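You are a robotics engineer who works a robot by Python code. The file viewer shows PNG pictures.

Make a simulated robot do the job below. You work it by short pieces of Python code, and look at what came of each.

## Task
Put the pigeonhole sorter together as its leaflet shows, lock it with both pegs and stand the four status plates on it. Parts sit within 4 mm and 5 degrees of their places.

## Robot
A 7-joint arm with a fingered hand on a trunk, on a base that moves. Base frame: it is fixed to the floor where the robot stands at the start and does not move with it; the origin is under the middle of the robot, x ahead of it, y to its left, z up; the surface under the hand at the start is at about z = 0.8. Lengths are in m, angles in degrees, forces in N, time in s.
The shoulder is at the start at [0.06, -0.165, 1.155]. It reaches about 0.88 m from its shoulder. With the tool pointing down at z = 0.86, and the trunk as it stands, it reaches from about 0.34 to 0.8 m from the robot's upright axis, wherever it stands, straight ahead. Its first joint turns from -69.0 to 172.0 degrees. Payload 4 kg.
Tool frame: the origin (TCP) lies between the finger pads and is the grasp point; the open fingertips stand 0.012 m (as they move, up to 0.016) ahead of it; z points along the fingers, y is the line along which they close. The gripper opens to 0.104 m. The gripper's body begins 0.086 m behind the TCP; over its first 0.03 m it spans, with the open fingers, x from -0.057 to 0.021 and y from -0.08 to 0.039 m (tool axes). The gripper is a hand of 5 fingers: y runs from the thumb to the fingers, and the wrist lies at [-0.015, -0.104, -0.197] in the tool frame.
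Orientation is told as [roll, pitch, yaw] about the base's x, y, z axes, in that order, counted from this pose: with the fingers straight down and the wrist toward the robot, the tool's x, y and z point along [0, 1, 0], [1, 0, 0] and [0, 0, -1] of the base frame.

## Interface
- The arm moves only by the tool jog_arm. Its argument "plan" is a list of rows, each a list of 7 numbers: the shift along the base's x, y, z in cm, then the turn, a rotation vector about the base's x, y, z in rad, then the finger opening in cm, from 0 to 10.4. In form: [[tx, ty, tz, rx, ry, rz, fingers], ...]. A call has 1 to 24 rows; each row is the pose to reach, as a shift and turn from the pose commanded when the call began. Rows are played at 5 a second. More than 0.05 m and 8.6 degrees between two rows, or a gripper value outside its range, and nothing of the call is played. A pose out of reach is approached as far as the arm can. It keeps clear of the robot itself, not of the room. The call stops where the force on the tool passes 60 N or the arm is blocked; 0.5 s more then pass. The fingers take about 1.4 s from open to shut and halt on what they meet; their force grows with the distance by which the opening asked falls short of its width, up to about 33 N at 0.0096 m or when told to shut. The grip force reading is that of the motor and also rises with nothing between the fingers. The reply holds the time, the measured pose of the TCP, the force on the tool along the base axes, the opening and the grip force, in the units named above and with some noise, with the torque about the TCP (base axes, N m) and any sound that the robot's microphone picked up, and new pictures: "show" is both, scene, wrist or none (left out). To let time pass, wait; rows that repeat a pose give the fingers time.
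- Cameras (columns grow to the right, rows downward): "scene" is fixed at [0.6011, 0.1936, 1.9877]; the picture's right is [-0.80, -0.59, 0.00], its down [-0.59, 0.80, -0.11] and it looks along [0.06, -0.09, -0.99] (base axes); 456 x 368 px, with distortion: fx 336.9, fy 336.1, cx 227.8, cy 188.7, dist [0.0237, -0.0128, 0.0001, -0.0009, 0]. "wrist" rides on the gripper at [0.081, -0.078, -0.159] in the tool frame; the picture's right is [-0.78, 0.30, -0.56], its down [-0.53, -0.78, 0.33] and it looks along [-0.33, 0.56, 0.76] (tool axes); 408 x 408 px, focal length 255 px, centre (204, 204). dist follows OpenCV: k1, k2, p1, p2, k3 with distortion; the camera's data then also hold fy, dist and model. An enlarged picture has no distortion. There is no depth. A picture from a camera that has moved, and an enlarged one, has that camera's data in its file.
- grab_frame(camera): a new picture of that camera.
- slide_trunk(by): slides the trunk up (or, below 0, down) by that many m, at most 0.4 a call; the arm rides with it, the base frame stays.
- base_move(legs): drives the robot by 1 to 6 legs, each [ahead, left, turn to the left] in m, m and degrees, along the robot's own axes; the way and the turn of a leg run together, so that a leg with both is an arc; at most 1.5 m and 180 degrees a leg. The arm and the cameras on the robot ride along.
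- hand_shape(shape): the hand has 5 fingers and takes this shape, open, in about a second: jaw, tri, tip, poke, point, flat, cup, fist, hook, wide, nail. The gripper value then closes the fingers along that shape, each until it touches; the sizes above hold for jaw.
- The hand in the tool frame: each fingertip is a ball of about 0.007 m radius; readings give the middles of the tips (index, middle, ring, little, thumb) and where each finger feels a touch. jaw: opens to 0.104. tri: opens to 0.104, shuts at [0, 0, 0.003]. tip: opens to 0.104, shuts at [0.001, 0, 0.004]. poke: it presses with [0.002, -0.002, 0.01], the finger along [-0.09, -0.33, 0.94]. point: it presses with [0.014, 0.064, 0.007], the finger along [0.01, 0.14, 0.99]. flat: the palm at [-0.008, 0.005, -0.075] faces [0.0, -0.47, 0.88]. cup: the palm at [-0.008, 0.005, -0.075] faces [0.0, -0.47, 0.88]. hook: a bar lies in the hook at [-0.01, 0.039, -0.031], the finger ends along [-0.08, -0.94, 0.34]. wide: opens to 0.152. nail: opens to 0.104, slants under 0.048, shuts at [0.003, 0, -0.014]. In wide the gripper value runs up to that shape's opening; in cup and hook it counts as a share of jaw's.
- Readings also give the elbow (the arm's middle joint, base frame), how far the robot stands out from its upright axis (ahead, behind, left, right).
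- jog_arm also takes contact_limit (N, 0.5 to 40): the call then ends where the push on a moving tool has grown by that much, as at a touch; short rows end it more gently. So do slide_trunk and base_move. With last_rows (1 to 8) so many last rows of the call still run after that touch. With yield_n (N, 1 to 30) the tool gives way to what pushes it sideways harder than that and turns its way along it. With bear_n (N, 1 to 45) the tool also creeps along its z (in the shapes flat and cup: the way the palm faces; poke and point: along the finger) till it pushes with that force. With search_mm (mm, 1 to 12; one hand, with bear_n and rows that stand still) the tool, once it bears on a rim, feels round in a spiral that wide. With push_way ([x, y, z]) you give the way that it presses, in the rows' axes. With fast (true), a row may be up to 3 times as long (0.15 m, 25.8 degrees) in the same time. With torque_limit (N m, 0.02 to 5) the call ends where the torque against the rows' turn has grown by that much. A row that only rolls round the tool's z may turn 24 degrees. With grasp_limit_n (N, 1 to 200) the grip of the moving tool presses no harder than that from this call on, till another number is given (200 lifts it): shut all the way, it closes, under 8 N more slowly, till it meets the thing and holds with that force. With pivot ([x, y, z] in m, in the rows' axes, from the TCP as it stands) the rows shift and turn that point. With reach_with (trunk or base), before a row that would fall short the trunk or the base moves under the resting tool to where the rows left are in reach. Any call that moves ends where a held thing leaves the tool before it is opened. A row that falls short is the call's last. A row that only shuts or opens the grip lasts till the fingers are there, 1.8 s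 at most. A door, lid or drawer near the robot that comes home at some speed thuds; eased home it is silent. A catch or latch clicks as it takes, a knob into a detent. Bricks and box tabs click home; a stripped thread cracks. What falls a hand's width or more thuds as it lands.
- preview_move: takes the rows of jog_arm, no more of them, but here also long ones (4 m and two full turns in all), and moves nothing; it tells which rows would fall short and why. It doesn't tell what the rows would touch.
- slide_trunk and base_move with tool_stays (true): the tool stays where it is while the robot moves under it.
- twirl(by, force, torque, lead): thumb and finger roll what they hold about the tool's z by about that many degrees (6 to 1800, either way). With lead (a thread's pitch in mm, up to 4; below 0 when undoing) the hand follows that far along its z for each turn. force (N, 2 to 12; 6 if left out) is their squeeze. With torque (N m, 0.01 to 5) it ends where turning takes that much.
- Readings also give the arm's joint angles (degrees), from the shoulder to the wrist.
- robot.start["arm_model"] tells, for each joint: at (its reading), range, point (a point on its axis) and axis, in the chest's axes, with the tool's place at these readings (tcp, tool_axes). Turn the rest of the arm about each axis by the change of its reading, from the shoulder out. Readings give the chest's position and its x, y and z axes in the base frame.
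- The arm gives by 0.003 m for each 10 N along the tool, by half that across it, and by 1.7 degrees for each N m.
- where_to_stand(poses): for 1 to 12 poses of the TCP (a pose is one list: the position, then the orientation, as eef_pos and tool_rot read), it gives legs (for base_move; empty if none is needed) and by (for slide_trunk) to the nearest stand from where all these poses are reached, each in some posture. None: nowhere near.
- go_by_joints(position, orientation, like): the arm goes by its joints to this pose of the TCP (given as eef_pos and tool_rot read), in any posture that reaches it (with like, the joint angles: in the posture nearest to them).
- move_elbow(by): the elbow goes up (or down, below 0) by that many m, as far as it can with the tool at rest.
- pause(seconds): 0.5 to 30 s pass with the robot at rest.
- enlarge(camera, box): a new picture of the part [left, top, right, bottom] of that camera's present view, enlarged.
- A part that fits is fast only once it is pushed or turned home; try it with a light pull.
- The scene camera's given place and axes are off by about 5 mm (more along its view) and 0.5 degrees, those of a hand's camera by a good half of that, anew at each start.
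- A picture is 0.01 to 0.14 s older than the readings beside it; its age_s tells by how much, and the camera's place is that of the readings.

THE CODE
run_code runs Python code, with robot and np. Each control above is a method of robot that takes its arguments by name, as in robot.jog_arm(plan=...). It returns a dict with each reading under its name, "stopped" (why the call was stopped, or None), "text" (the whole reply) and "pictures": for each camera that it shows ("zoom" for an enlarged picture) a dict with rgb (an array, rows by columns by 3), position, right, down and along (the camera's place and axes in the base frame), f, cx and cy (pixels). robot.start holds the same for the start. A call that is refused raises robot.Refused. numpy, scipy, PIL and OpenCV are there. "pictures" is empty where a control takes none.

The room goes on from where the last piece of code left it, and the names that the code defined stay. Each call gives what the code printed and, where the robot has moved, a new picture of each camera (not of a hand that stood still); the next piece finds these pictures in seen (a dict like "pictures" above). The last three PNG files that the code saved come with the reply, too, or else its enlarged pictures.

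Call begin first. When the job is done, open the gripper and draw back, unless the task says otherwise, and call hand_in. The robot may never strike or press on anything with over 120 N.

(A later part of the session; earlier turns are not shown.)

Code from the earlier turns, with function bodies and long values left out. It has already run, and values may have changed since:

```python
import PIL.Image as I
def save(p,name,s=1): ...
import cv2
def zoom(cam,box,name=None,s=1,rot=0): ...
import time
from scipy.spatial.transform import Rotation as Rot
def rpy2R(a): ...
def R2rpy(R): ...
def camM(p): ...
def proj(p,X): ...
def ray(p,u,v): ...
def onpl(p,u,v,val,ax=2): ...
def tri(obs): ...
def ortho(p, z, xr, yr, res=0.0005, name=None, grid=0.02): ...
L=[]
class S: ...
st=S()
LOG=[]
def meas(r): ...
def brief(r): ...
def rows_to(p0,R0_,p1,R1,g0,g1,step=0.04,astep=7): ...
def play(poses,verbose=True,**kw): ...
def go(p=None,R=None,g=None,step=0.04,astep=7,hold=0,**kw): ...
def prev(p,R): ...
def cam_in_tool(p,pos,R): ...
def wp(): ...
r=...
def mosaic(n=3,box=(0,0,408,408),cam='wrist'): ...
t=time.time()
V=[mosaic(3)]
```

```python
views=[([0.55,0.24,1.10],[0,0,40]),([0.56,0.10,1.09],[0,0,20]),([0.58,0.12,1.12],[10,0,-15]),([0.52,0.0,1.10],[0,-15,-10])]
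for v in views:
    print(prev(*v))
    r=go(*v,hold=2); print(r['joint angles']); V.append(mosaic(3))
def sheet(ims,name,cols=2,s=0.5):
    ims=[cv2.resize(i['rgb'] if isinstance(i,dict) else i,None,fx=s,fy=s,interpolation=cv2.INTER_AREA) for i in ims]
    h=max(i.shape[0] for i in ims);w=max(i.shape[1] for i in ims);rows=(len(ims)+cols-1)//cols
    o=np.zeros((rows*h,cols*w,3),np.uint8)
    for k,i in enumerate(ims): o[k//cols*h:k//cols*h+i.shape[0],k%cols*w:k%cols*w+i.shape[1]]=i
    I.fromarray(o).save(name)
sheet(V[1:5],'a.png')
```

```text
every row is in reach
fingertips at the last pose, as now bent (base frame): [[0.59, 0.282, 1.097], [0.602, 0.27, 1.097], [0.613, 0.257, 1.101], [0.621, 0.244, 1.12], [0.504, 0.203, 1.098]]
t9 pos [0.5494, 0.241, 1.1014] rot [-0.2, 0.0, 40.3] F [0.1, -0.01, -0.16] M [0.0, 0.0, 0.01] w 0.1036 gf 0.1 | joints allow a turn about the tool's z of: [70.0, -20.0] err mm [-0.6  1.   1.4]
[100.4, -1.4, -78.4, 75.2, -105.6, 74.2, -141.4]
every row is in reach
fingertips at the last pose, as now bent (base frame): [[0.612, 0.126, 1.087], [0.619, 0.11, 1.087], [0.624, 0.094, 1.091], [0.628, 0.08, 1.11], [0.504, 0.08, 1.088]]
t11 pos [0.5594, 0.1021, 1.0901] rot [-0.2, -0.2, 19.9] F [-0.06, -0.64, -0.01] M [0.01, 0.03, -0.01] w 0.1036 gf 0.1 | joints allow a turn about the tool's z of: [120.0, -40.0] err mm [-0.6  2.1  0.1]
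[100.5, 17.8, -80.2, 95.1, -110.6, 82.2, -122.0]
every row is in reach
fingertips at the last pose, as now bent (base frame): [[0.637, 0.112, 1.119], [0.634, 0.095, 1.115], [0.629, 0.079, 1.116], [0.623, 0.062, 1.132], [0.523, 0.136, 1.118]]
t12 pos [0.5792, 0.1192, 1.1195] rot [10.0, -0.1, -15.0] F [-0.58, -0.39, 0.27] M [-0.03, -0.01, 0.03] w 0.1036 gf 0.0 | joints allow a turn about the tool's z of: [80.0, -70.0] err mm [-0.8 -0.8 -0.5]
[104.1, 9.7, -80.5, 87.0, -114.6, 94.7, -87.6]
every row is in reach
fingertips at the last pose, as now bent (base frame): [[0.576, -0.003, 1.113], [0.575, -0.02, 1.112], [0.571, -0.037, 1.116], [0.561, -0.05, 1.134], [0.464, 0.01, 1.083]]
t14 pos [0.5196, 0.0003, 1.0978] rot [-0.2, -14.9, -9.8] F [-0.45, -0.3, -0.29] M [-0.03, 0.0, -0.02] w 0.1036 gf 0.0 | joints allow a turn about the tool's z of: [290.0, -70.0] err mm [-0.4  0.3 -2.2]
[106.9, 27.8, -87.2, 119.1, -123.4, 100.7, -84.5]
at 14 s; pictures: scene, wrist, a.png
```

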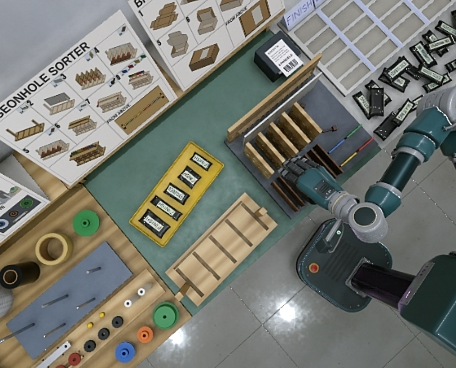

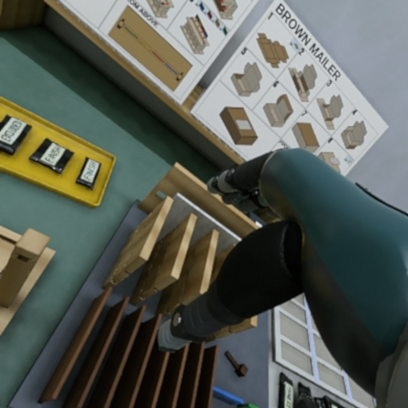

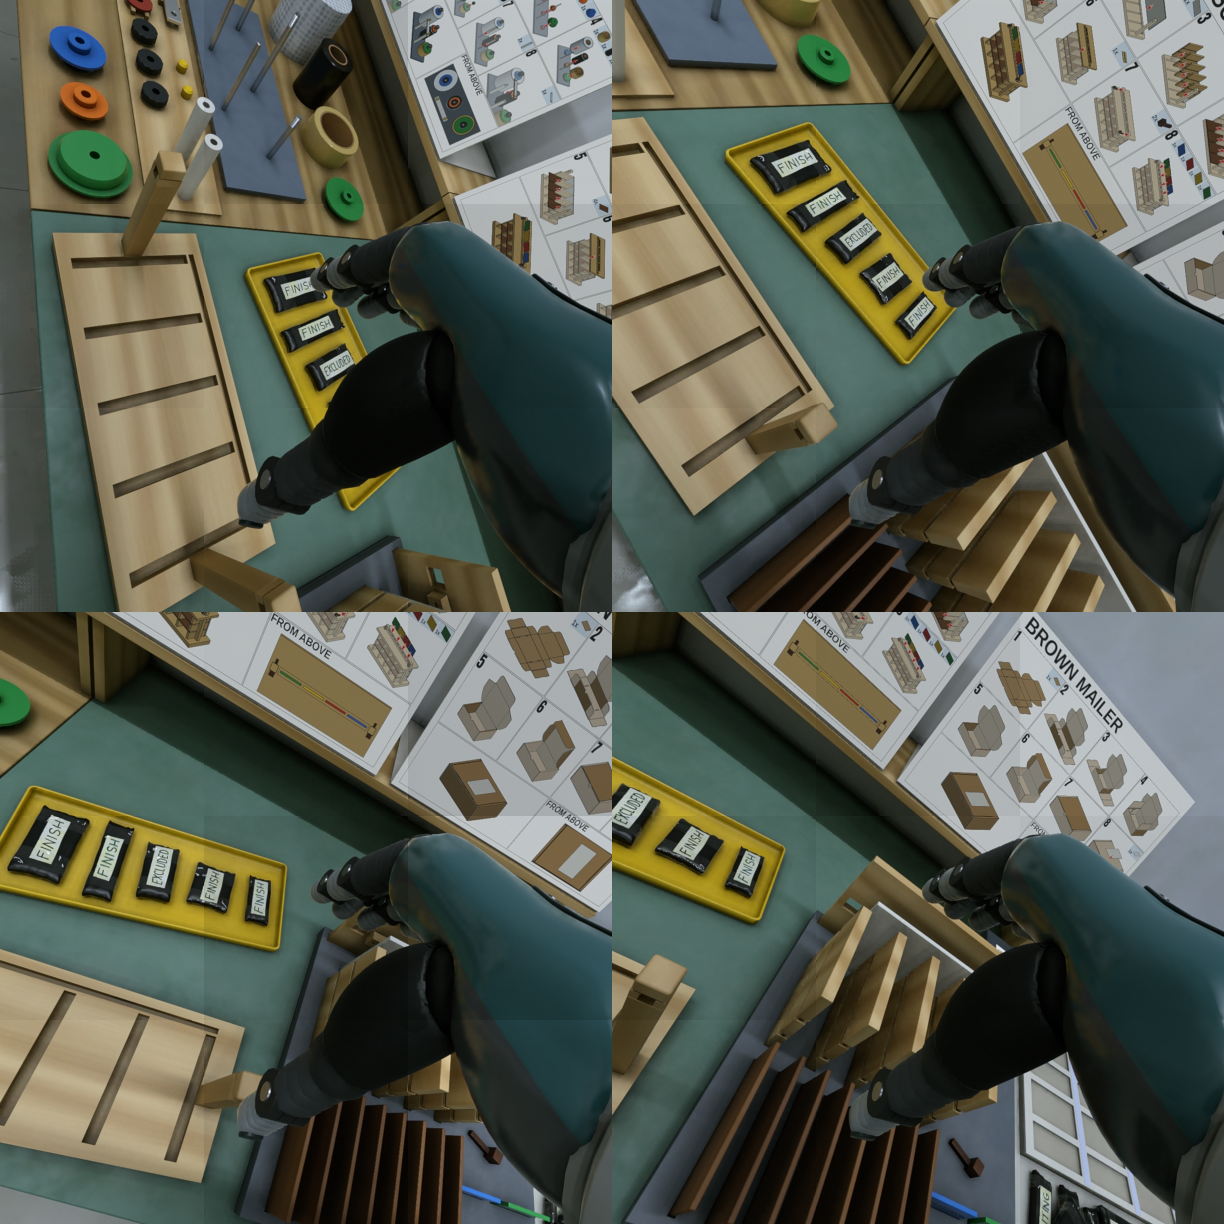

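```python
views=[([0.50,-0.12,1.08],[0,0,-15]),([0.50,-0.25,1.08],[0,0,-10]),([0.52,-0.36,1.10],[0,0,-10]),([0.50,-0.40,1.10],[0,0,25])]
for v in views:
    t=prev(*v); print(t.split('\n')[0])
    if not t.startswith('every'): continue
    r=go(*v,hold=2); print(r['joint angles']); V.append(mosaic(3))
sheet(V[5:],'a.png')
```

```text
every row is in reach
t15 pos [0.501, -0.1217, 1.0806] rot [0.0, -0.1, -14.7] F [-0.18, -0.25, 0.32] M [-0.01, -0.01, 0.0] w 0.1036 gf 0.0 | joints allow a turn about the tool's z of: [290.0, -60.0] err mm [ 1.  -1.7  0.6]
[104.7, 48.2, -83.3, 121.3, -110.0, 97.7, -96.0]
every row is in reach
t17 pos [0.4983, -0.2498, 1.0798] rot [-0.2, -0.1, -9.9] F [0.15, -0.11, -0.45] M [-0.05, 0.01, 0.02] w 0.1036 gf 0.0 | joints allow a turn about the tool's z of: [310.0, -40.0] err mm [-1.7  0.2 -0.2]
[102.2, 69.9, -80.4, 120.9, -108.1, 87.6, -120.8]
every row is in reach
t18 pos [0.52, -0.358, 1.0997] rot [-0.3, -0.1, -9.9] F [-0.05, 0.01, 0.03] M [0.04, 0.01, -0.03] w 0.1036 gf 0.1 | joints allow a turn about the tool's z of: [140.0, -20.0] err mm [ 0.   2.  -0.3]
[101.4, 77.3, -77.5, 107.6, -104.6, 83.2, -141.0]
would fall short: row 1 (row 1: joint 7 at its end (1 is at the shoulder); short by 0.018 m and 13.0 degrees; another posture of the arm reaches the last pose; with reach_with the robot looks for a place from which the rows are in reach)
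at 19 s; pictures: scene, wrist, a.png
```

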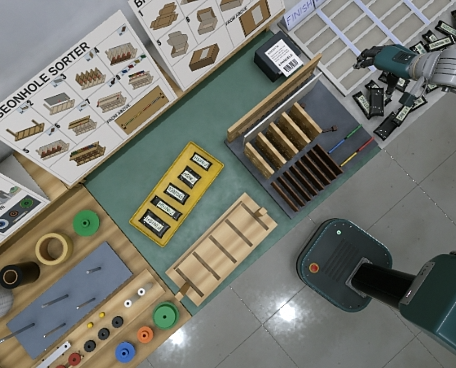

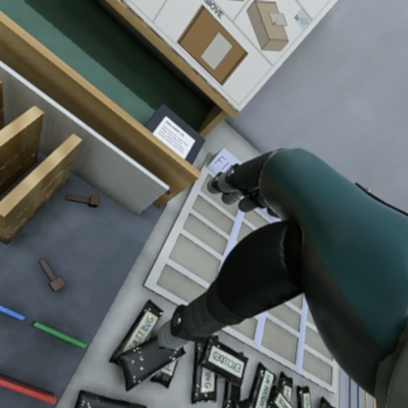

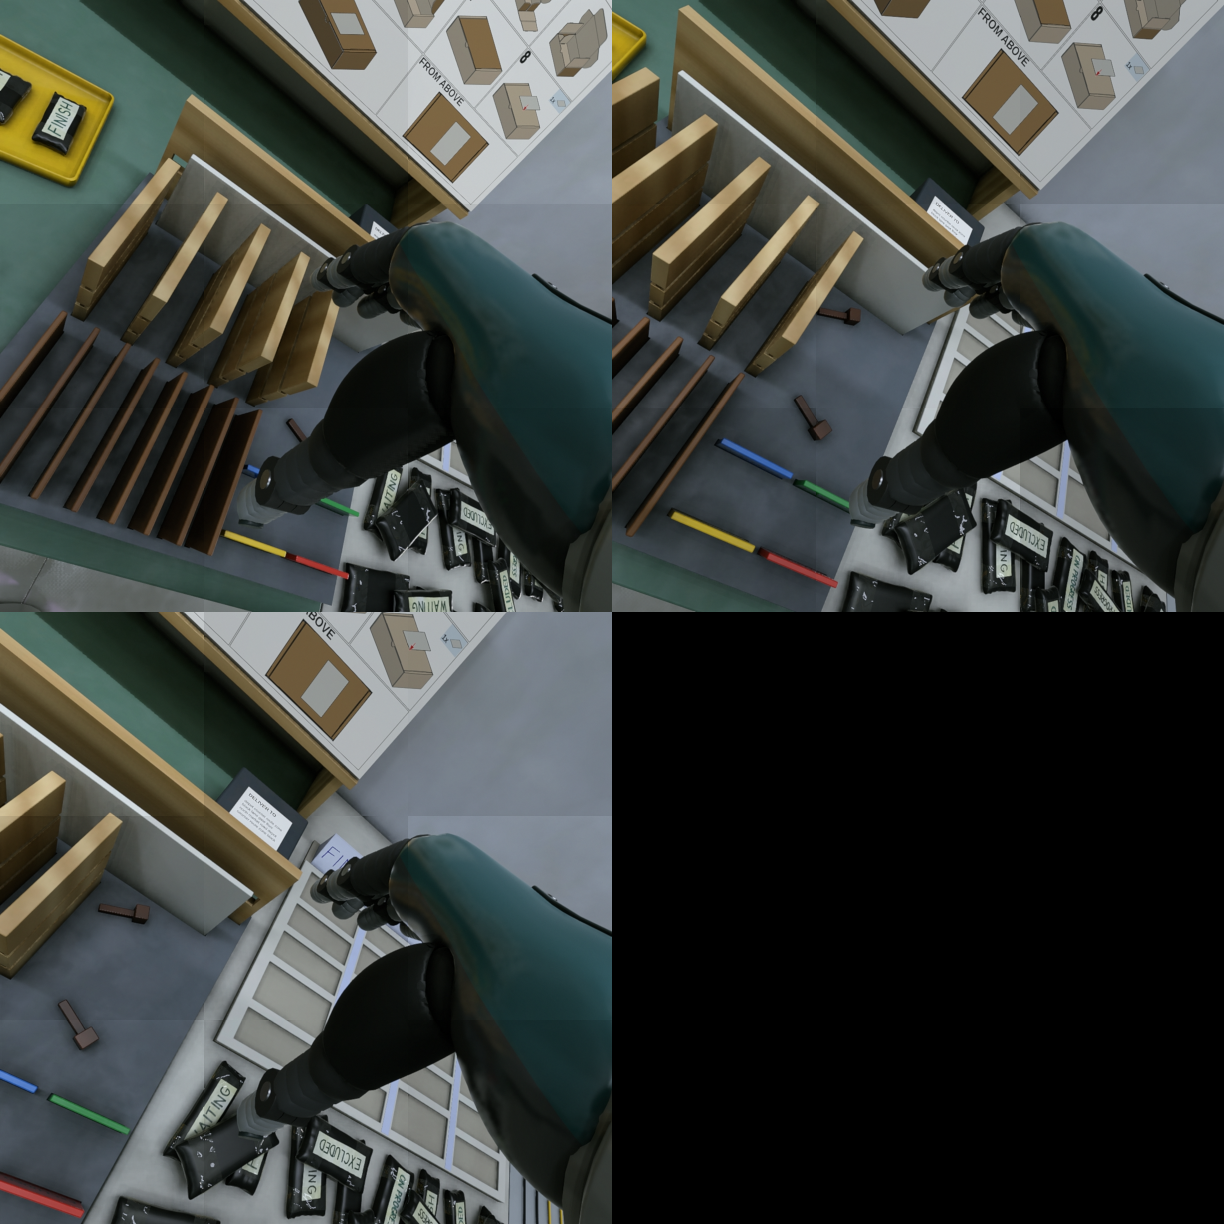

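```python
from scipy.optimize import least_squares
from scipy.sparse import lil_matrix
hand_poly=np.array([[600,540],[800,430],[920,425],[1224,620],[1224,1224],[1100,1224],[880,920],[640,1020],[460,1080],[460,980],[620,830],[700,690],[620,600]],np.int32)
hm=np.full((1224,1224),255,np.uint8); cv2.fillPoly(hm,[hand_poly],0)
sift=cv2.SIFT_create(4000,contrastThreshold=0.02)
def feats(P,mask=hm):
    if 'kp' not in P:
        k,d=sift.detectAndCompute(cv2.cvtColor(P['rgb'],cv2.COLOR_RGB2GRAY),mask); P['kp']=np.array([q.pt for q in k])+0.25; P['des']=d
    return P['kp'],P['des']
bf=cv2.BFMatcher()
def match(A,B,tol=8):
    ka,da=feats(A);kb,db=feats(B); out=[]
    for m,n in bf.knnMatch(da,db,k=2):
        if m.distance<0.7*n.distance:
            X,res=tri([(A,*ka[m.queryIdx]),(B,*kb[m.trainIdx])])
            if np.abs(res).max()<tol and 0.7<X[2]<1.5 and 0.2<X[0]<1.6: out.append((m.queryIdx,m.trainIdx,X))
    return out
M={}
for i in range(len(V)):
    for j in range(i+1,len(V)):
        M[i,j]=match(V[i],V[j])
print({k:len(v) for k,v in M.items()})
for P in V:
    print(cam_in_tool(P,*P['cmd'])[0],cam_in_tool(P,*P['meas'])[0])
save(V[5],'a.png'); save(V[6],'b.png')
```

```text
{(0, 1): 214, (0, 2): 574, (0, 3): 250, (0, 4): 129, (0, 5): 6, (0, 6): 0, (0, 7): 0, (1, 2): 137, (1, 3): 75, (1, 4): 4, (1, 5): 1, (1, 6): 0, (1, 7): 0, (2, 3): 375, (2, 4): 198, (2, 5): 8, (2, 6): 0, (2, 7): 0, (3, 4): 291, (3, 5): 69, (3, 6): 32, (3, 7): 14, (4, 5): 138, (4, 6): 36, (4, 7): 5, (5, 6): 240, (5, 7): 69, (6, 7): 240}
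[ 0.083  -0.0775 -0.1613] [ 0.0816 -0.0754 -0.161 ]
[ 0.0832 -0.0783 -0.1609] [ 0.0819 -0.078  -0.1598]
[ 0.0831 -0.0792 -0.1601] [ 0.0802 -0.0789 -0.1606]
[ 0.0805 -0.0789 -0.1607] [ 0.0815 -0.078  -0.1611]
[ 0.082  -0.0782 -0.1587] [ 0.0816 -0.0772 -0.1608]
[ 0.0791 -0.0783 -0.1608] [ 0.0809 -0.079  -0.1603]
[ 0.0807 -0.0799 -0.1599] [ 0.0804 -0.0778 -0.1605]
[ 0.0836 -0.0786 -0.1577] [ 0.081  -0.0778 -0.1586]
at 19 s; pictures: a.png, b.png
```

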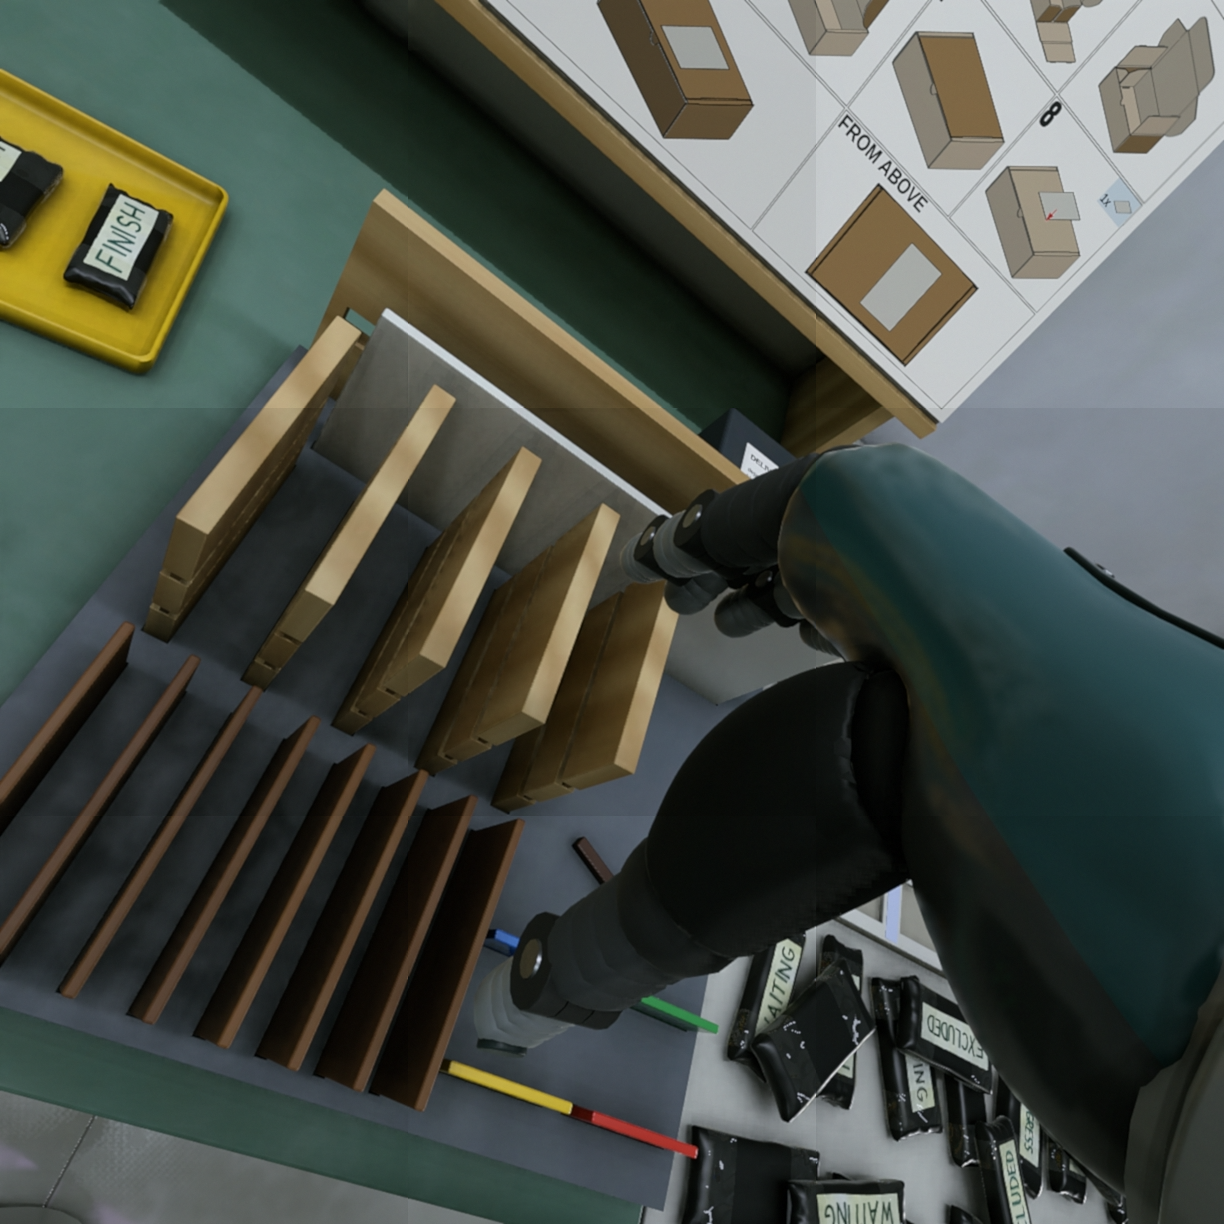

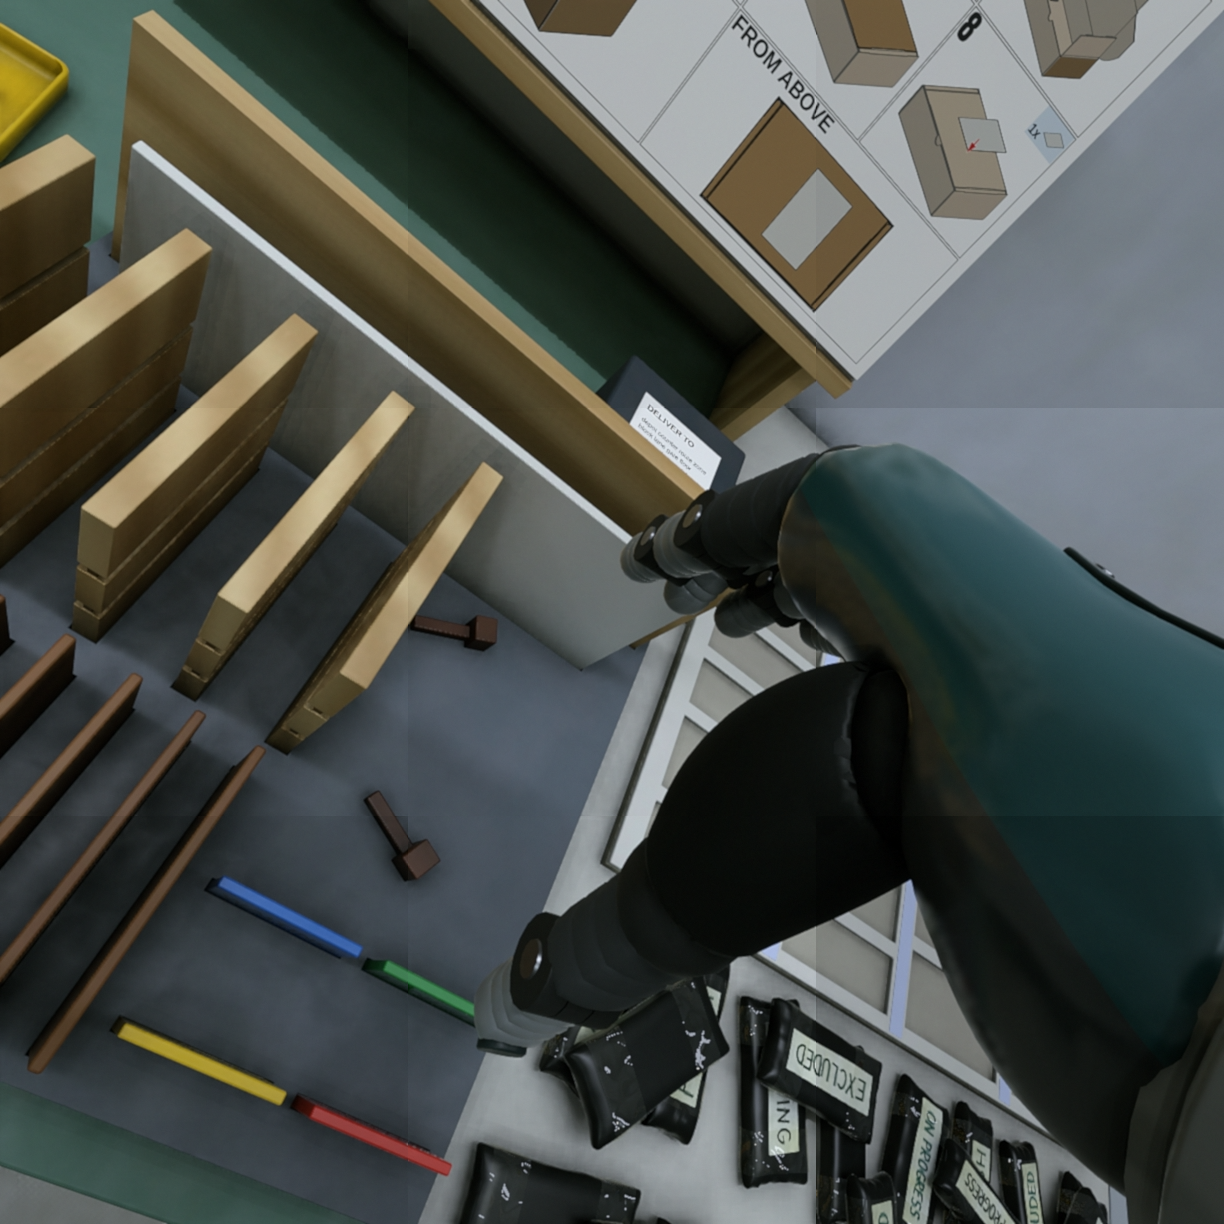

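```python
def tracks_from(M,V):
    par={}
    def f(a):
        while par.setdefault(a,a)!=a: a=par[a]
        return a
    for (i,j),ms in M.items():
        for a,b,X in ms: par[f((i,a))]=f((j,b))
    T={}
    for a in list(par): T.setdefault(f(a),[]).append(a)
    out=[]
    for t in T.values():
        if len(set(i for i,_ in t))==len(t): out.append([(i,*V[i]['kp'][k]) for i,k in t])
    return out
T=tracks_from(M,V); print(len(T), np.bincount([len(t) for t in T]))
def orthon(A):
    u,s,vt=np.linalg.svd(A); return u@vt
def corr(P,m,d=np.zeros(6)):
    # m: mount error in camera axes (t, rotvec); d: per view, world axes
    C=orthon(camM(P)).T
    pos=np.array(P['position'])+C@m[:3]+d[:3]
    C2=Rot.from_rotvec(d[3:]).as_matrix()@C@Rot.from_rotvec(m[3:]).as_matrix()
    Q=dict(P); Q['position']=pos; Q['right'],Q['down'],Q['along']=C2.T; return Q
def BA(V,T,sp=0.0007,sa=np.radians(0.1),m0=np.zeros(6),sm=(0.003,0.005)):
    n=len(V); obs=np.array([(k,i,u,v) for k,t in enumerate(T) for i,u,v in t]); K=obs[:,0].astype(int); Iv=obs[:,1].astype(int); uv=obs[:,2:]
    def pts(Q,w):
        o=np.array([q['position'] for q in Q])[Iv]; Cm=np.array([camM(q) for q in Q])[Iv]
        f=np.array([q['f'] for q in Q])[Iv]; c=np.array([[q['cx'],q['cy']] for q in Q])[Iv]
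        d=np.einsum('nij,ni->nj',Cm,np.c_[(uv+0.5-c)/f[:,None],np.ones(len(uv))]); d/=np.linalg.norm(d,axis=1)[:,None]
        Mx=(np.eye(3)-d[:,:,None]*d[:,None,:]); A=np.zeros((len(T),3,3)); b=np.zeros((len(T),3))
        np.add.at(A,K,Mx); np.add.at(b,K,np.einsum('nij,nj->ni',Mx,o))
        X=np.linalg.solve(A,b[...,None])[...,0]
        cc=np.einsum('nij,nj->ni',Cm,X[K]-o)
        return X,(cc[:,:2]/cc[:,2:]*f[:,None]+c-uv-0.5)
    def res(x,w):
        Q=[corr(V[i],x[:6],x[6+6*i:12+6*i]) for i in range(n)]
        X,r=pts(Q,w); d=x[6:].reshape(n,6)
        return np.r_[(r*w[:,None]/0.7).ravel(),(d[:,:3]/sp).ravel(),(d[:,3:]/sa).ravel(),(x[:3]-m0[:3])/sm[0],(x[3:6]-m0[3:])/sm[1]]
    x=np.zeros(6+6*n); x[:6]=m0; w=np.ones(len(uv))
    for it in range(4):
        s=least_squares(res,x,args=(w,),x_scale=0.001,max_nfev=8); x=s.x
        Q=[corr(V[i],x[:6],x[6+6*i:12+6*i]) for i in range(n)]
        X,r=pts(Q,w); e=np.linalg.norm(r,axis=1); te=np.zeros(len(T)); np.maximum.at(te,K,e); w=1/np.sqrt(1+(te[K]/0.7)**4)
    cov=np.linalg.inv(s.jac.T@s.jac)
    print('median px',np.median(e),'mount',x[:3]*1000,np.degrees(x[3:6]),'sd',np.sqrt(np.diag(cov))[:3]*1000,np.degrees(np.sqrt(np.diag(cov))[3:6]))
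    d=x[6:].reshape(n,6); print(np.c_[d[:,:3]*1000,np.degrees(d[:,3:])].round(2))
    return x,Q,X
x,Q,X=BA(V,T)
```

```text
1748 [   0    0 1259  381  105    3]
median px 0.14983269412664424 mount [0.4429 1.0173 4.5507] [-0.1518 -0.1279  0.1462] sd [1.1887 1.079  1.7415] [0.0977 0.0893 0.0956]
[[-0.98  0.21 -0.08 -0.09 -0.09 -0.03]
 [ 0.54  0.02 -0.33 -0.05 -0.03  0.04]
 [ 0.02  0.18  0.2   0.1   0.02 -0.03]
 [ 0.29  0.15 -0.15 -0.01  0.04 -0.02]
 [ 0.37 -1.06  0.45  0.07 -0.08 -0.02]
 [ 0.05  0.35 -0.24 -0.01  0.05  0.05]
 [ 0.1  -0.03 -0.77  0.11  0.08 -0.06]
 [-0.39  0.18  0.93 -0.05  0.01  0.08]]
at 19 s; pictures: none, as the robot has not moved
```

```python
MOUNT=x[:6].copy()
def T3(*o):
    X,r=tri([(Q[i],u,v) for i,u,v in o]); return X.round(4),np.abs(r).max().round(1)
print('base BL',T3((0,188,300),(1,392,466),(2,60,236)))
print('base BR',T3((0,633,803),(1,548,1088),(3,488,830)))
print('back panel top L',T3((5,386,309),(6,139,141)))
print('top board top L',T3((5,384,189),(6,152,11)))
print('div2 top front L',T3((5,305,590),(6,-50,0)) if 0 else '')
print('div3 top back L',T3((5,524,448),(6,188,229)))
print('div4 top back L',T3((5,603,504),(6,297,314)))
print('div4 top front R',T3((5,541,725),(6,243,612)))
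print('div4 top front L',T3((5,522,712),(6,218,595)))
print('div5 top front R',T3((5,633,772),(6,366,688)))
print('shelf8 top back',T3((5,518,822),(6,258,749)))
print('shelf8 top front',T3((5,420,1108),(6,36,1070)))
print('yellow L',T3((5,450,1067),(6,120,1029)))
print('red R',T3((5,696,1152),(6,449,1168)))
print('panel bottom R',T3((5,717,705),(6,582,670)))
```

```text
base BL (array([0.6775, 0.4459, 0.8287]), np.float64(1.8))
base BR (array([0.6231, 0.0683, 0.8244]), np.float64(3.0))
back panel top L (array([ 0.7257, -0.0597,  0.9527]), np.float64(0.1))
top board top L (array([ 0.7778, -0.0413,  0.9691]), np.float64(0.2))
div2 top front L 
div3 top back L (array([ 0.6232, -0.1094,  1.0299]), np.float64(6.4))
div4 top back L (array([ 0.6152, -0.1447,  1.0297]), np.float64(6.3))
div4 top front R (array([ 0.55  , -0.1687,  0.9532]), np.float64(0.8))
div4 top front L (array([ 0.5531, -0.1591,  0.9527]), np.float64(0.0))
div5 top front R (array([ 0.5403, -0.2189,  0.9518]), np.float64(0.7))
shelf8 top back (array([ 0.5231, -0.1988,  0.8822]), np.float64(0.2))
shelf8 top front (array([ 0.4008, -0.1717,  0.8835]), np.float64(0.6))
yellow L (array([ 0.414 , -0.1933,  0.8586]), np.float64(0.2))
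red R (array([ 0.3802, -0.341 ,  0.8573]), np.float64(0.5))
panel bottom R (array([ 0.6487, -0.3748,  0.8258]), np.float64(0.3))
at 19 s; pictures: none, as the robot has not moved
```

```python
from scipy.ndimage import map_coordinates, gaussian_filter
def Rz(a): return Rot.from_euler('z',a,degrees=True).as_matrix()
def box_edges(c,R,h,which=None):
    # returns list of (A,B,n1,n2)
    out=[]; c=np.array(c,float); h=np.array(h,float)
    for ax in range(3):
        a,b=[k for k in range(3) if k!=ax]
        for sa in (-1,1):
            for sb in (-1,1):
                key=[0,0,0]; key[a]=sa; key[b]=sb
                if which is not None and not which(key): continue
                m=c+R@(h*np.array(key)); e=R[:,ax]*h[ax]
                out.append((m-e,m+e,R[:,a]*sa,R[:,b]*sb))
    return out
def rect_edges(c,R,hx,hy):
    c=np.array(c,float); P=[c+R@np.array([sx*hx,sy*hy,0]) for sx,sy in [(-1,-1),(1,-1),(1,1),(-1,1)]]
    return [(P[i],P[(i+1)%4],R[:,2],R[:,2]) for i in range(4)]
def occluded(o,X,boxes,eps=0.0012):
    occ=np.zeros(len(X),bool)
    for c,R,h in boxes:
        h=np.maximum(np.array(h)-eps*0.4,1e-4)
        oo=R.T@(o-c); d=(X-o)@R; d=np.where(np.abs(d)<1e-9,1e-9,d)
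        t1=(-h-oo)/d; t2=(h-oo)/d; tn=np.minimum(t1,t2).max(1); tf=np.maximum(t1,t2).min(1)
        occ|=(tn<tf)&(tn<1-eps/np.linalg.norm(X-o,axis=1))&(tf>0)
    return occ
def samples(P,edges,boxes,ds=6,mask='auto'):
    o=np.array(P['position']); E=[];Tt=[]
    for k,(A,B,n1,n2) in enumerate(edges):
        m=(A+B)/2; v=(o-m)/np.linalg.norm(o-m)
        if max(v@n1,v@n2)<0.01: continue
        L=np.linalg.norm(B-A)*P['f']/np.linalg.norm(o-m); n=int(np.clip(L/ds,3,150))
        t=(np.arange(n)+1)/(n+1); E+=[k]*n; Tt+=list(t)
    E=np.array(E,int);Tt=np.array(Tt)
    if len(E)==0: return E,Tt
    A=np.array([e[0] for e in edges]);B=np.array([e[1] for e in edges])
    X=A[E]+(B-A)[E]*Tt[:,None]; uv=proj(P,X); H,W=P['rgb'].shape[:2]
    ok=(uv[:,0]>4)&(uv[:,1]>4)&(uv[:,0]<W-4)&(uv[:,1]<H-4)&((X-o)@np.array(P['along'])>0.02)&~occluded(o,X,boxes)
    mk=P.get('mask',hm if H==1224 and W==1224 else None)
    if mk is not None:
        ok&=mk[np.clip(uv[:,1].astype(int),0,H-1),np.clip(uv[:,0].astype(int),0,W-1)]>0
    return E[ok],Tt[ok]
def prep(P):
    if 'sm' not in P: P['sm']=[gaussian_filter(np.sqrt(P['rgb'][...,c].astype(np.float32)+8)*20,0.9) for c in range(3)]
    return P['sm']
def find_edges(P,edges,E,Tt,w,thr=1.5):
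    A=np.array([e[0] for e in edges]);B=np.array([e[1] for e in edges])
    X=A[E]+(B-A)[E]*Tt[:,None]; uv=proj(P,X); tg=proj(P,X+(B-A)[E]*1e-3)-uv; tg/=np.linalg.norm(tg,axis=1)[:,None]+1e-12
    nr=np.c_[-tg[:,1],tg[:,0]]; s=np.arange(-w-1,w+1.01,0.5); G=0
    for im in prep(P):
        pr=0
        for a in (-2,0,2):
            q=uv[:,None,:]+nr[:,None,:]*s[None,:,None]+tg[:,None,:]*a-0.5
            pr=pr+map_coordinates(im,[q[...,1],q[...,0]],order=1,mode='nearest')/3
        G=G+(pr[:,2:]-pr[:,:-2])**2
    G=np.sqrt(G/3); s=s[1:-1]
    pk=np.zeros_like(G,bool); pk[:,1:-1]=(G[:,1:-1]>=G[:,2:])&(G[:,1:-1]>G[:,:-2])
    sc=np.minimum(G,12)*pk*np.exp(-0.5*(s/(0.7*w))**2); k=np.clip(sc.argmax(1),1,len(s)-2); i=np.arange(len(k))
    a,b,c=G[i,k-1],G[i,k],G[i,k+1]; off=s[k]+0.5*np.clip(0.5*(a-c)/np.where(np.abs(a-2*b+c)<1e-6,-1e-6,a-2*b+c),-1,1)
    ok=(b>thr)&pk[i,k]
    return uv+nr*off[:,None],nr,ok
def fit(model,par,free,views,ws=(8,5,3,2),prior=None,verbose=True,thr=1.5):
    par=dict(par); p0=dict(par)
    for w in ws:
        edges,boxes=model(par); D=[]
        for P in views:
            E,Tt=samples(P,edges,boxes)
            if len(E)==0: continue
            q,nr,ok=find_edges(P,edges,E,Tt,w,thr); D.append((P,E[ok],Tt[ok],q[ok],nr[ok]))
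        def res(v):
            pp=dict(par); pp.update(zip(free,v)); ed,_=model(pp)
            A=np.array([e[0] for e in ed]);B=np.array([e[1] for e in ed]); r=[]
            for P,E,Tt,q,nr in D:
                if len(E): r.append(((proj(P,A[E]+(B-A)[E]*Tt[:,None])-q)*nr).sum(1))
            r=np.concatenate(r); c=max(0.5,w/4); r=np.sign(r)*c*np.sqrt(np.log1p((r/c)**2))
            if prior: r=np.r_[r,[(pp[k]-p0[k])/sd*2 for k,sd in prior.items()]]
            return r
        s=least_squares(res,[par[k] for k in free],x_scale='jac',max_nfev=25); par.update(zip(free,s.x))
    if verbose:
        sd=np.sqrt(np.diag(np.linalg.pinv(s.jac.T@s.jac)))*2
        print('n',len(s.fun),'med %.2f'%np.median(np.abs(s.fun)),' '.join('%s=%.4f(%.4f)'%(k,par[k],e) for k,e in zip(free,sd)))
    return par
def overlay(P,edges,boxes=(),name=None,crop=None,s=1,col=(255,0,0),ds=5):
    im=P['rgb'].copy(); E,Tt=samples(P,edges,boxes,ds)
    if crop is None: crop=(0,0,im.shape[1],im.shape[0])
    im=im[crop[1]:crop[3],crop[0]:crop[2]]
    if s!=1: im=cv2.resize(im,None,fx=s,fy=s,interpolation=cv2.INTER_CUBIC)
    im=np.ascontiguousarray(im)
    if len(E):
        A=np.array([e[0] for e in edges]);B=np.array([e[1] for e in edges])
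        for u,v in proj(P,A[E]+(B-A)[E]*Tt[:,None]):
            cv2.circle(im,(int(((u-crop[0])*s-0.5)*16),int(((v-crop[1])*s-0.5)*16)),14,col,-1,cv2.LINE_AA,4)
    if name: I.fromarray(im).save(name)
    return im
def base_model(p):
    R=Rz(p['yaw']); c=np.array([p['x'],p['y'],p['z']]); e=[]; b=[]
    for k in range(5): e+=rect_edges(c+R@[0,(k-2)*p['pitch'],0],R,p['sl']/2,p['sw']/2)
    e+=rect_edges(c+R@[p['bu'],0,0],R,p['bw']/2,p['bl']/2)
    e+=rect_edges(c+R@[p['ou'],0,0],R,p['ow']/2,p['ol']/2)
    for sg in (-1,1):
        bx=(c+R@[p['pu'],sg*p['pv'],p['ph']/2],R,[p['pa']/2,p['pb']/2,p['ph']/2]); b.append(bx); e+=box_edges(*bx,which=lambda k:k[2]<=0)
    return e,b
B0=dict(x=0.567,y=0.269,z=0.826,yaw=-8.4,pitch=0.0775,sl=0.126,sw=0.012,bu=0.070,bw=0.006,bl=0.324,ou=0.006,ow=0.158,ol=0.384,pu=0.0,pv=0.173,ph=0.17,pa=0.02,pb=0.02)
sheet([overlay(Q[i],*base_model(B0)) for i in (0,1)],'a.png',s=0.7)
```

```text
at 19 s; pictures: a.png
```

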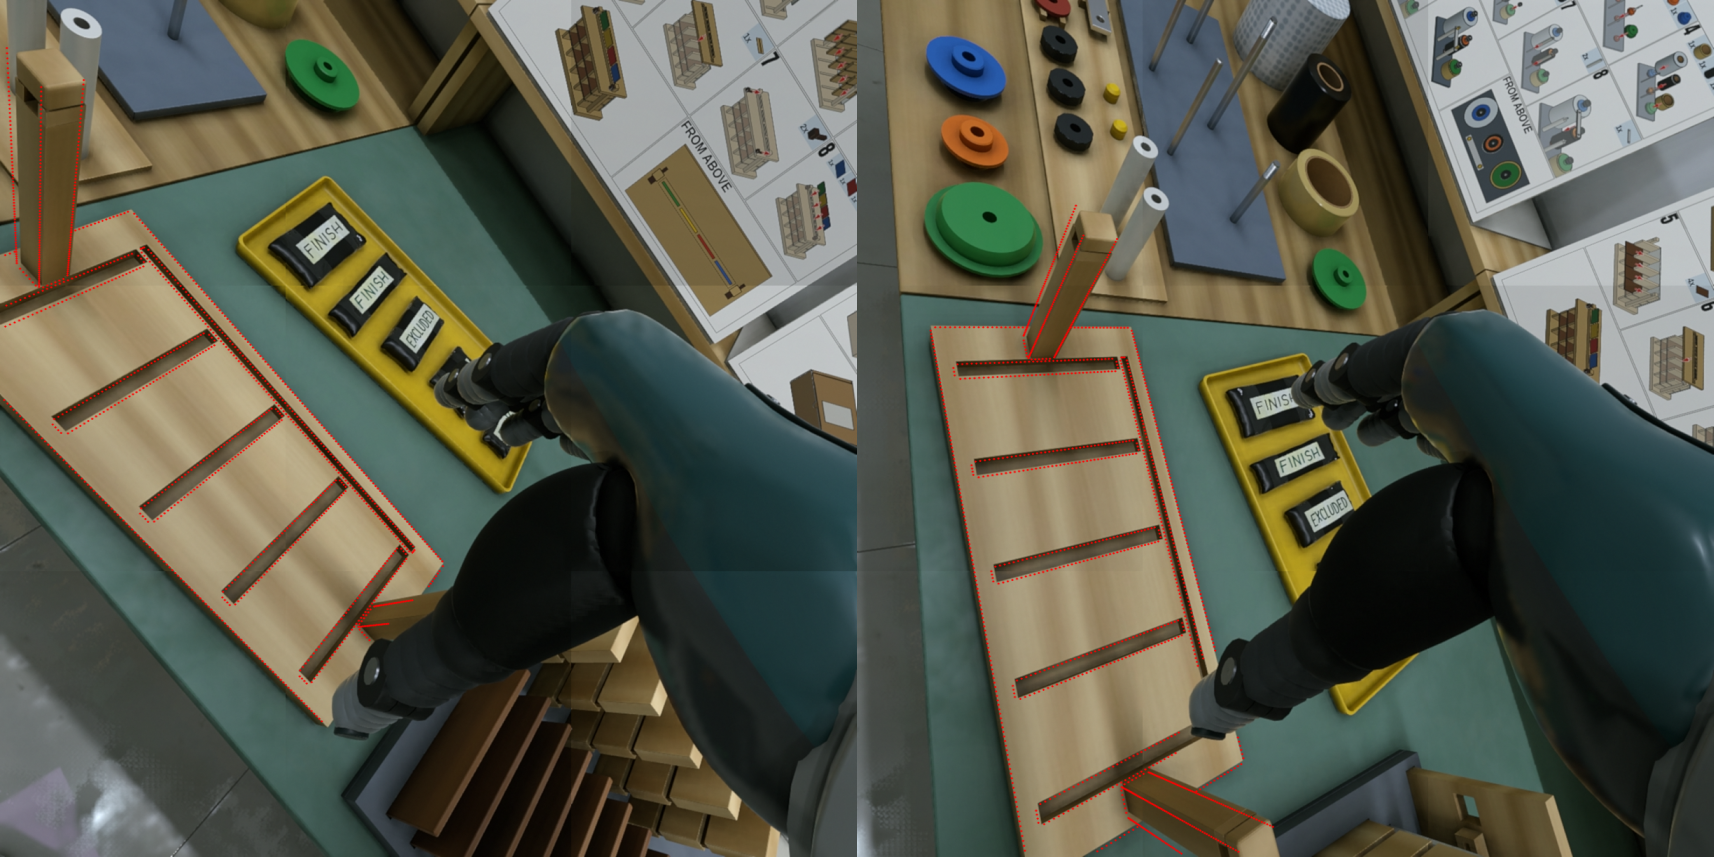

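```python
B0.update(x=0.569,y=0.270,pitch=0.078,ou=0.004,bu=0.069,pu=0.001)
B1=fit(base_model,B0,['x','y','z','yaw','pitch'],Q[:5],ws=(8,6,4))
B1=fit(base_model,B1,[k for k in B0 if k!='ph'],Q[:5],ws=(8,6,4,3,2))
sheet([overlay(Q[i],*base_model(B1),crop=(0,0,700,1224)) for i in (0,1)],'a.png',s=1)
```

```text
n 3721 med 0.46 x=0.5691(0.0000) y=0.2701(0.0000) z=0.8262(0.0001) yaw=-8.5171(0.0131) pitch=0.0779(0.0000)
n 3655 med 0.29 x=0.5690(0.0002) y=0.2700(0.0000) z=0.8261(0.0002) yaw=-8.5073(0.0153) pitch=0.0779(0.0000) sl=0.1253(0.0003) sw=0.0123(0.0001) bu=0.0692(0.0002) bw=0.0064(0.0001) bl=0.3242(0.0007) ou=0.0041(0.0002) ow=0.1579(0.0001) ol=0.3840(0.0002) pu=0.0004(0.0002) pv=0.1724(0.0001) pa=0.0195(0.0001) pb=0.0197(0.0001)
at 19 s; pictures: a.png
```

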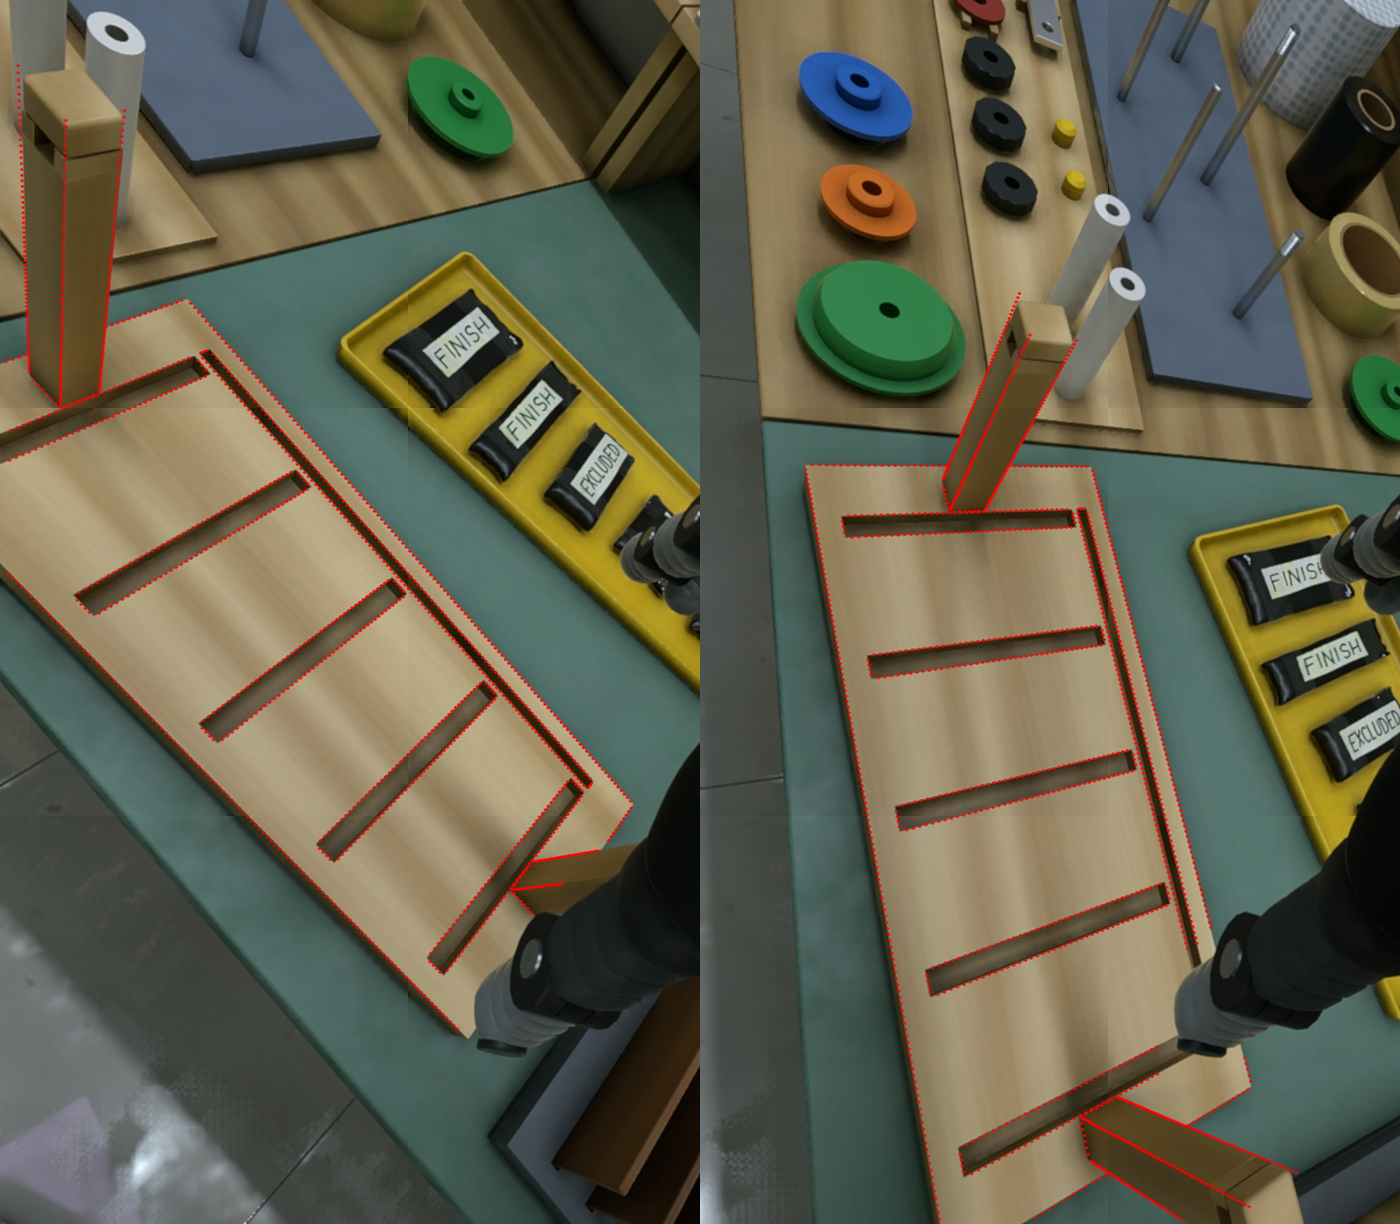

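```python
def rack_boxes(p):
    R=Rz(p['yaw']); b={}
    zr=p['zr']
    def bx(c,l,w,top): return (np.array([c[0],c[1],(top+zr)/2]),R,np.array([l/2,w/2,(top-zr)/2]))
    for k in range(5): b['d%d'%k]=bx(np.array([p['dx'],p['dy'],0])+R@[0,-(k-2)*p['dp'],0],p['dl'],p['dw'],p['dz'])
    for k in range(8): b['s%d'%k]=bx(np.array([p['sx'],p['sy'],0])+R@[0,-(k-7)*p['sp'],0],p['sl'],p['sw'],p['sz'])
    b['back']=bx([p['bx'],p['by']],p['bw'],p['bl'],p['bz'])
    b['top']=bx([p['tx'],p['ty']],p['tw'],p['tl'],p['tz'])
    for n in 'bgyr': b[n]=bx([p[n+'px'],p[n+'py']],p['pw'],p['pl'],p['pz'])
    return b
def rack_model(p):
    b=rack_boxes(p); e=[]
    for v in b.values(): e+=box_edges(*v,which=lambda k:k[2]>=0)
    return e,list(b.values())
K0=dict(yaw=-12.5,zr=0.826,dx=0.6255,dy=-0.1025,dp=0.051,dl=0.124,dw=0.011,dz=0.953,sx=0.462,sy=-0.1853,sp=0.026,sl=0.124,sw=0.005,sz=0.883,
 bx=0.6887,by=-0.2165,bw=0.005,bl=0.322,bz=0.953,tx=0.729,ty=-0.2295,tw=0.012,tl=0.39,tz=0.969,pw=0.005,pl=0.07,pz=0.858,
 bpx=0.463,bpy=-0.238,gpx=0.446,gpy=-0.318,ypx=0.4065,ypy=-0.227,rpx=0.388,rpy=-0.307)
sheet([overlay(Q[i],*rack_model(K0),crop=(0,0,800,1224)) for i in (5,6)],'a.png',s=1)
```

```text
at 19 s; pictures: a.png
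```

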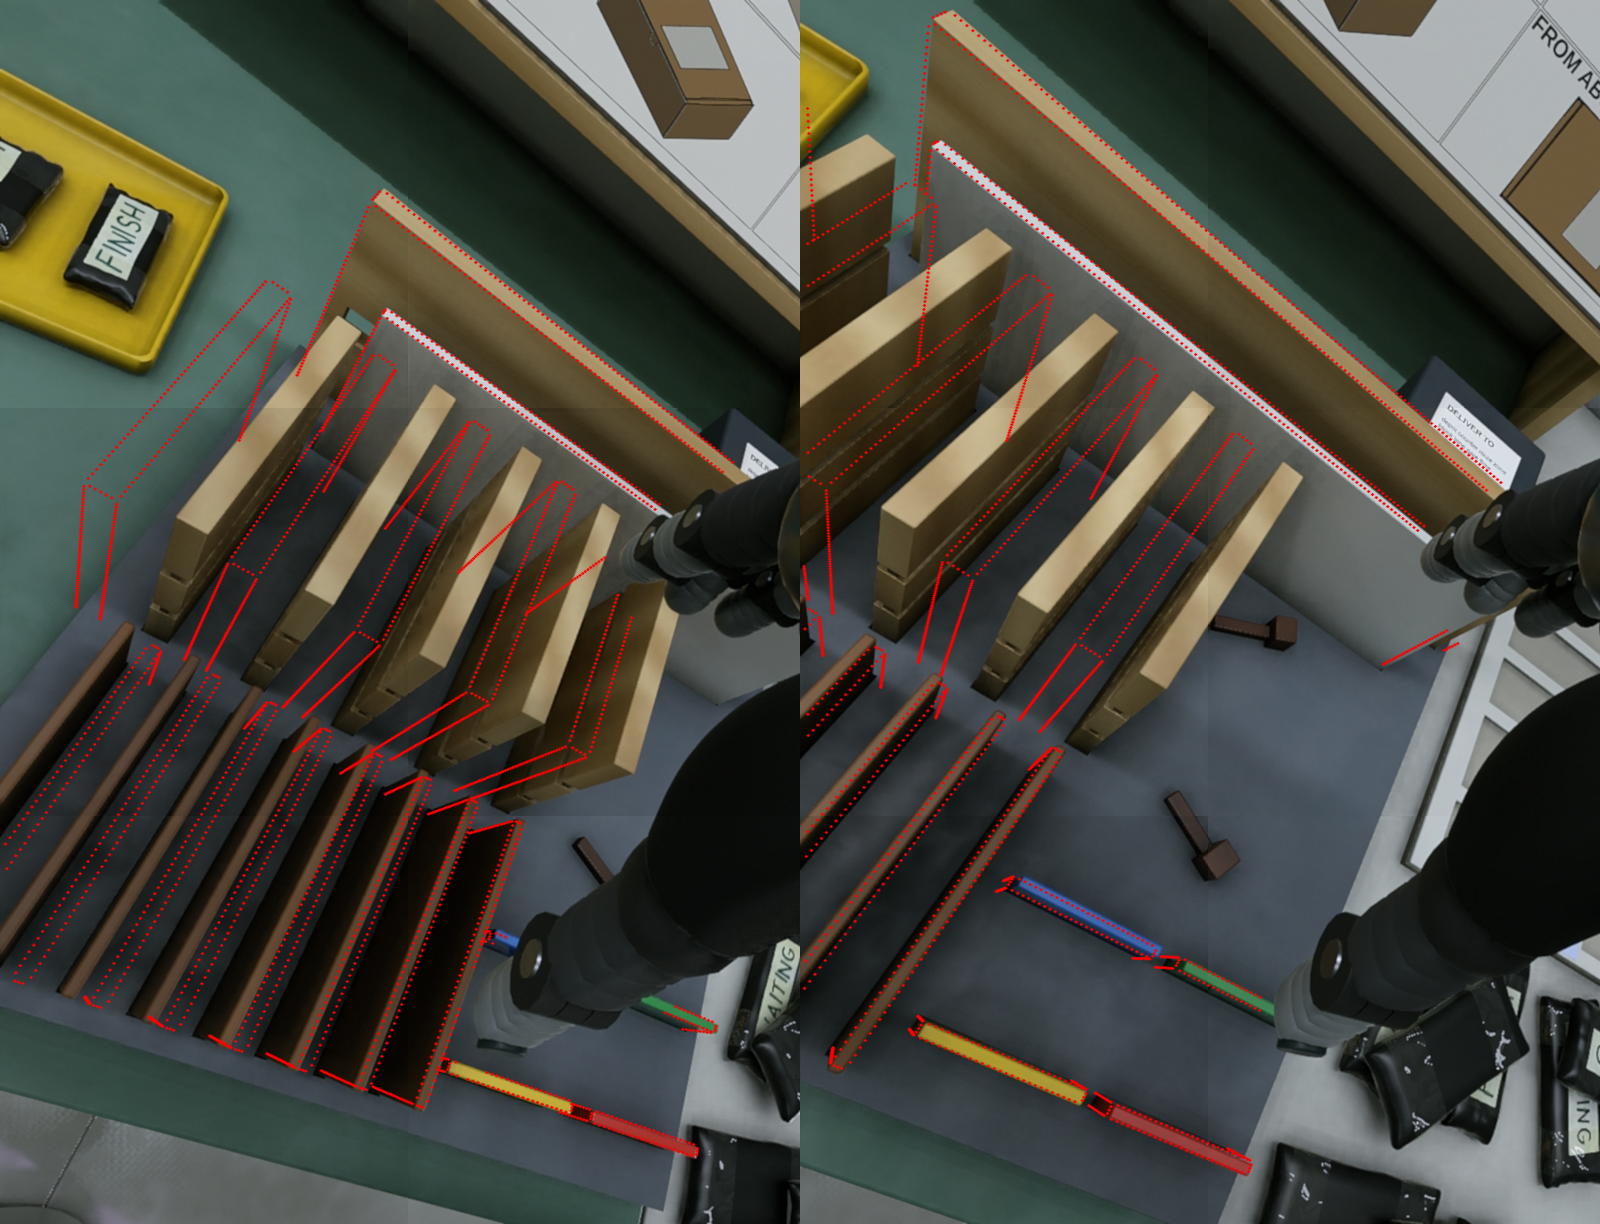

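```python
K0.update(dx=0.623,dy=-0.1276,sp=0.028,tl=0.384,ty=-0.2305)
K1=fit(rack_model,K0,[k for k in K0 if k not in('zr',)],Q[3:8],ws=(7,5,4,3,2))
sheet([overlay(Q[i],*rack_model(K1),crop=(0,0,800,1224)) for i in (5,6)],'a.png',s=1)
```

```text
n 7151 med 0.24 yaw=-13.1111(0.0163) dx=0.6235(0.0001) dy=-0.1300(0.0000) dp=0.0499(0.0000) dl=0.1236(0.0002) dw=0.0119(0.0000) dz=0.9532(0.0001) sx=0.4619(0.0001) sy=-0.1854(0.0001) sp=0.0279(0.0000) sl=0.1267(0.0001) sw=0.0047(0.0001) sz=0.8848(0.0001) bx=0.6870(0.0003) by=-0.2165(0.0001) bw=0.0062(0.0001) bl=0.3226(0.0003) bz=0.9529(0.0003) tx=0.7288(0.0003) ty=-0.2262(0.0001) tw=0.0122(0.0001) tl=0.3826(0.0003) tz=0.9694(0.0003) pw=0.0049(0.0001) pl=0.0693(0.0003) pz=0.8568(0.0004) bpx=0.4644(0.0001) bpy=-0.2416(0.0003) gpx=0.4456(0.0001) gpy=-0.3218(0.0004) ypx=0.4060(0.0001) ypy=-0.2278(0.0004) rpx=0.3872(0.0001) rpy=-0.3083(0.0003)
at 19 s; pictures: a.png
```

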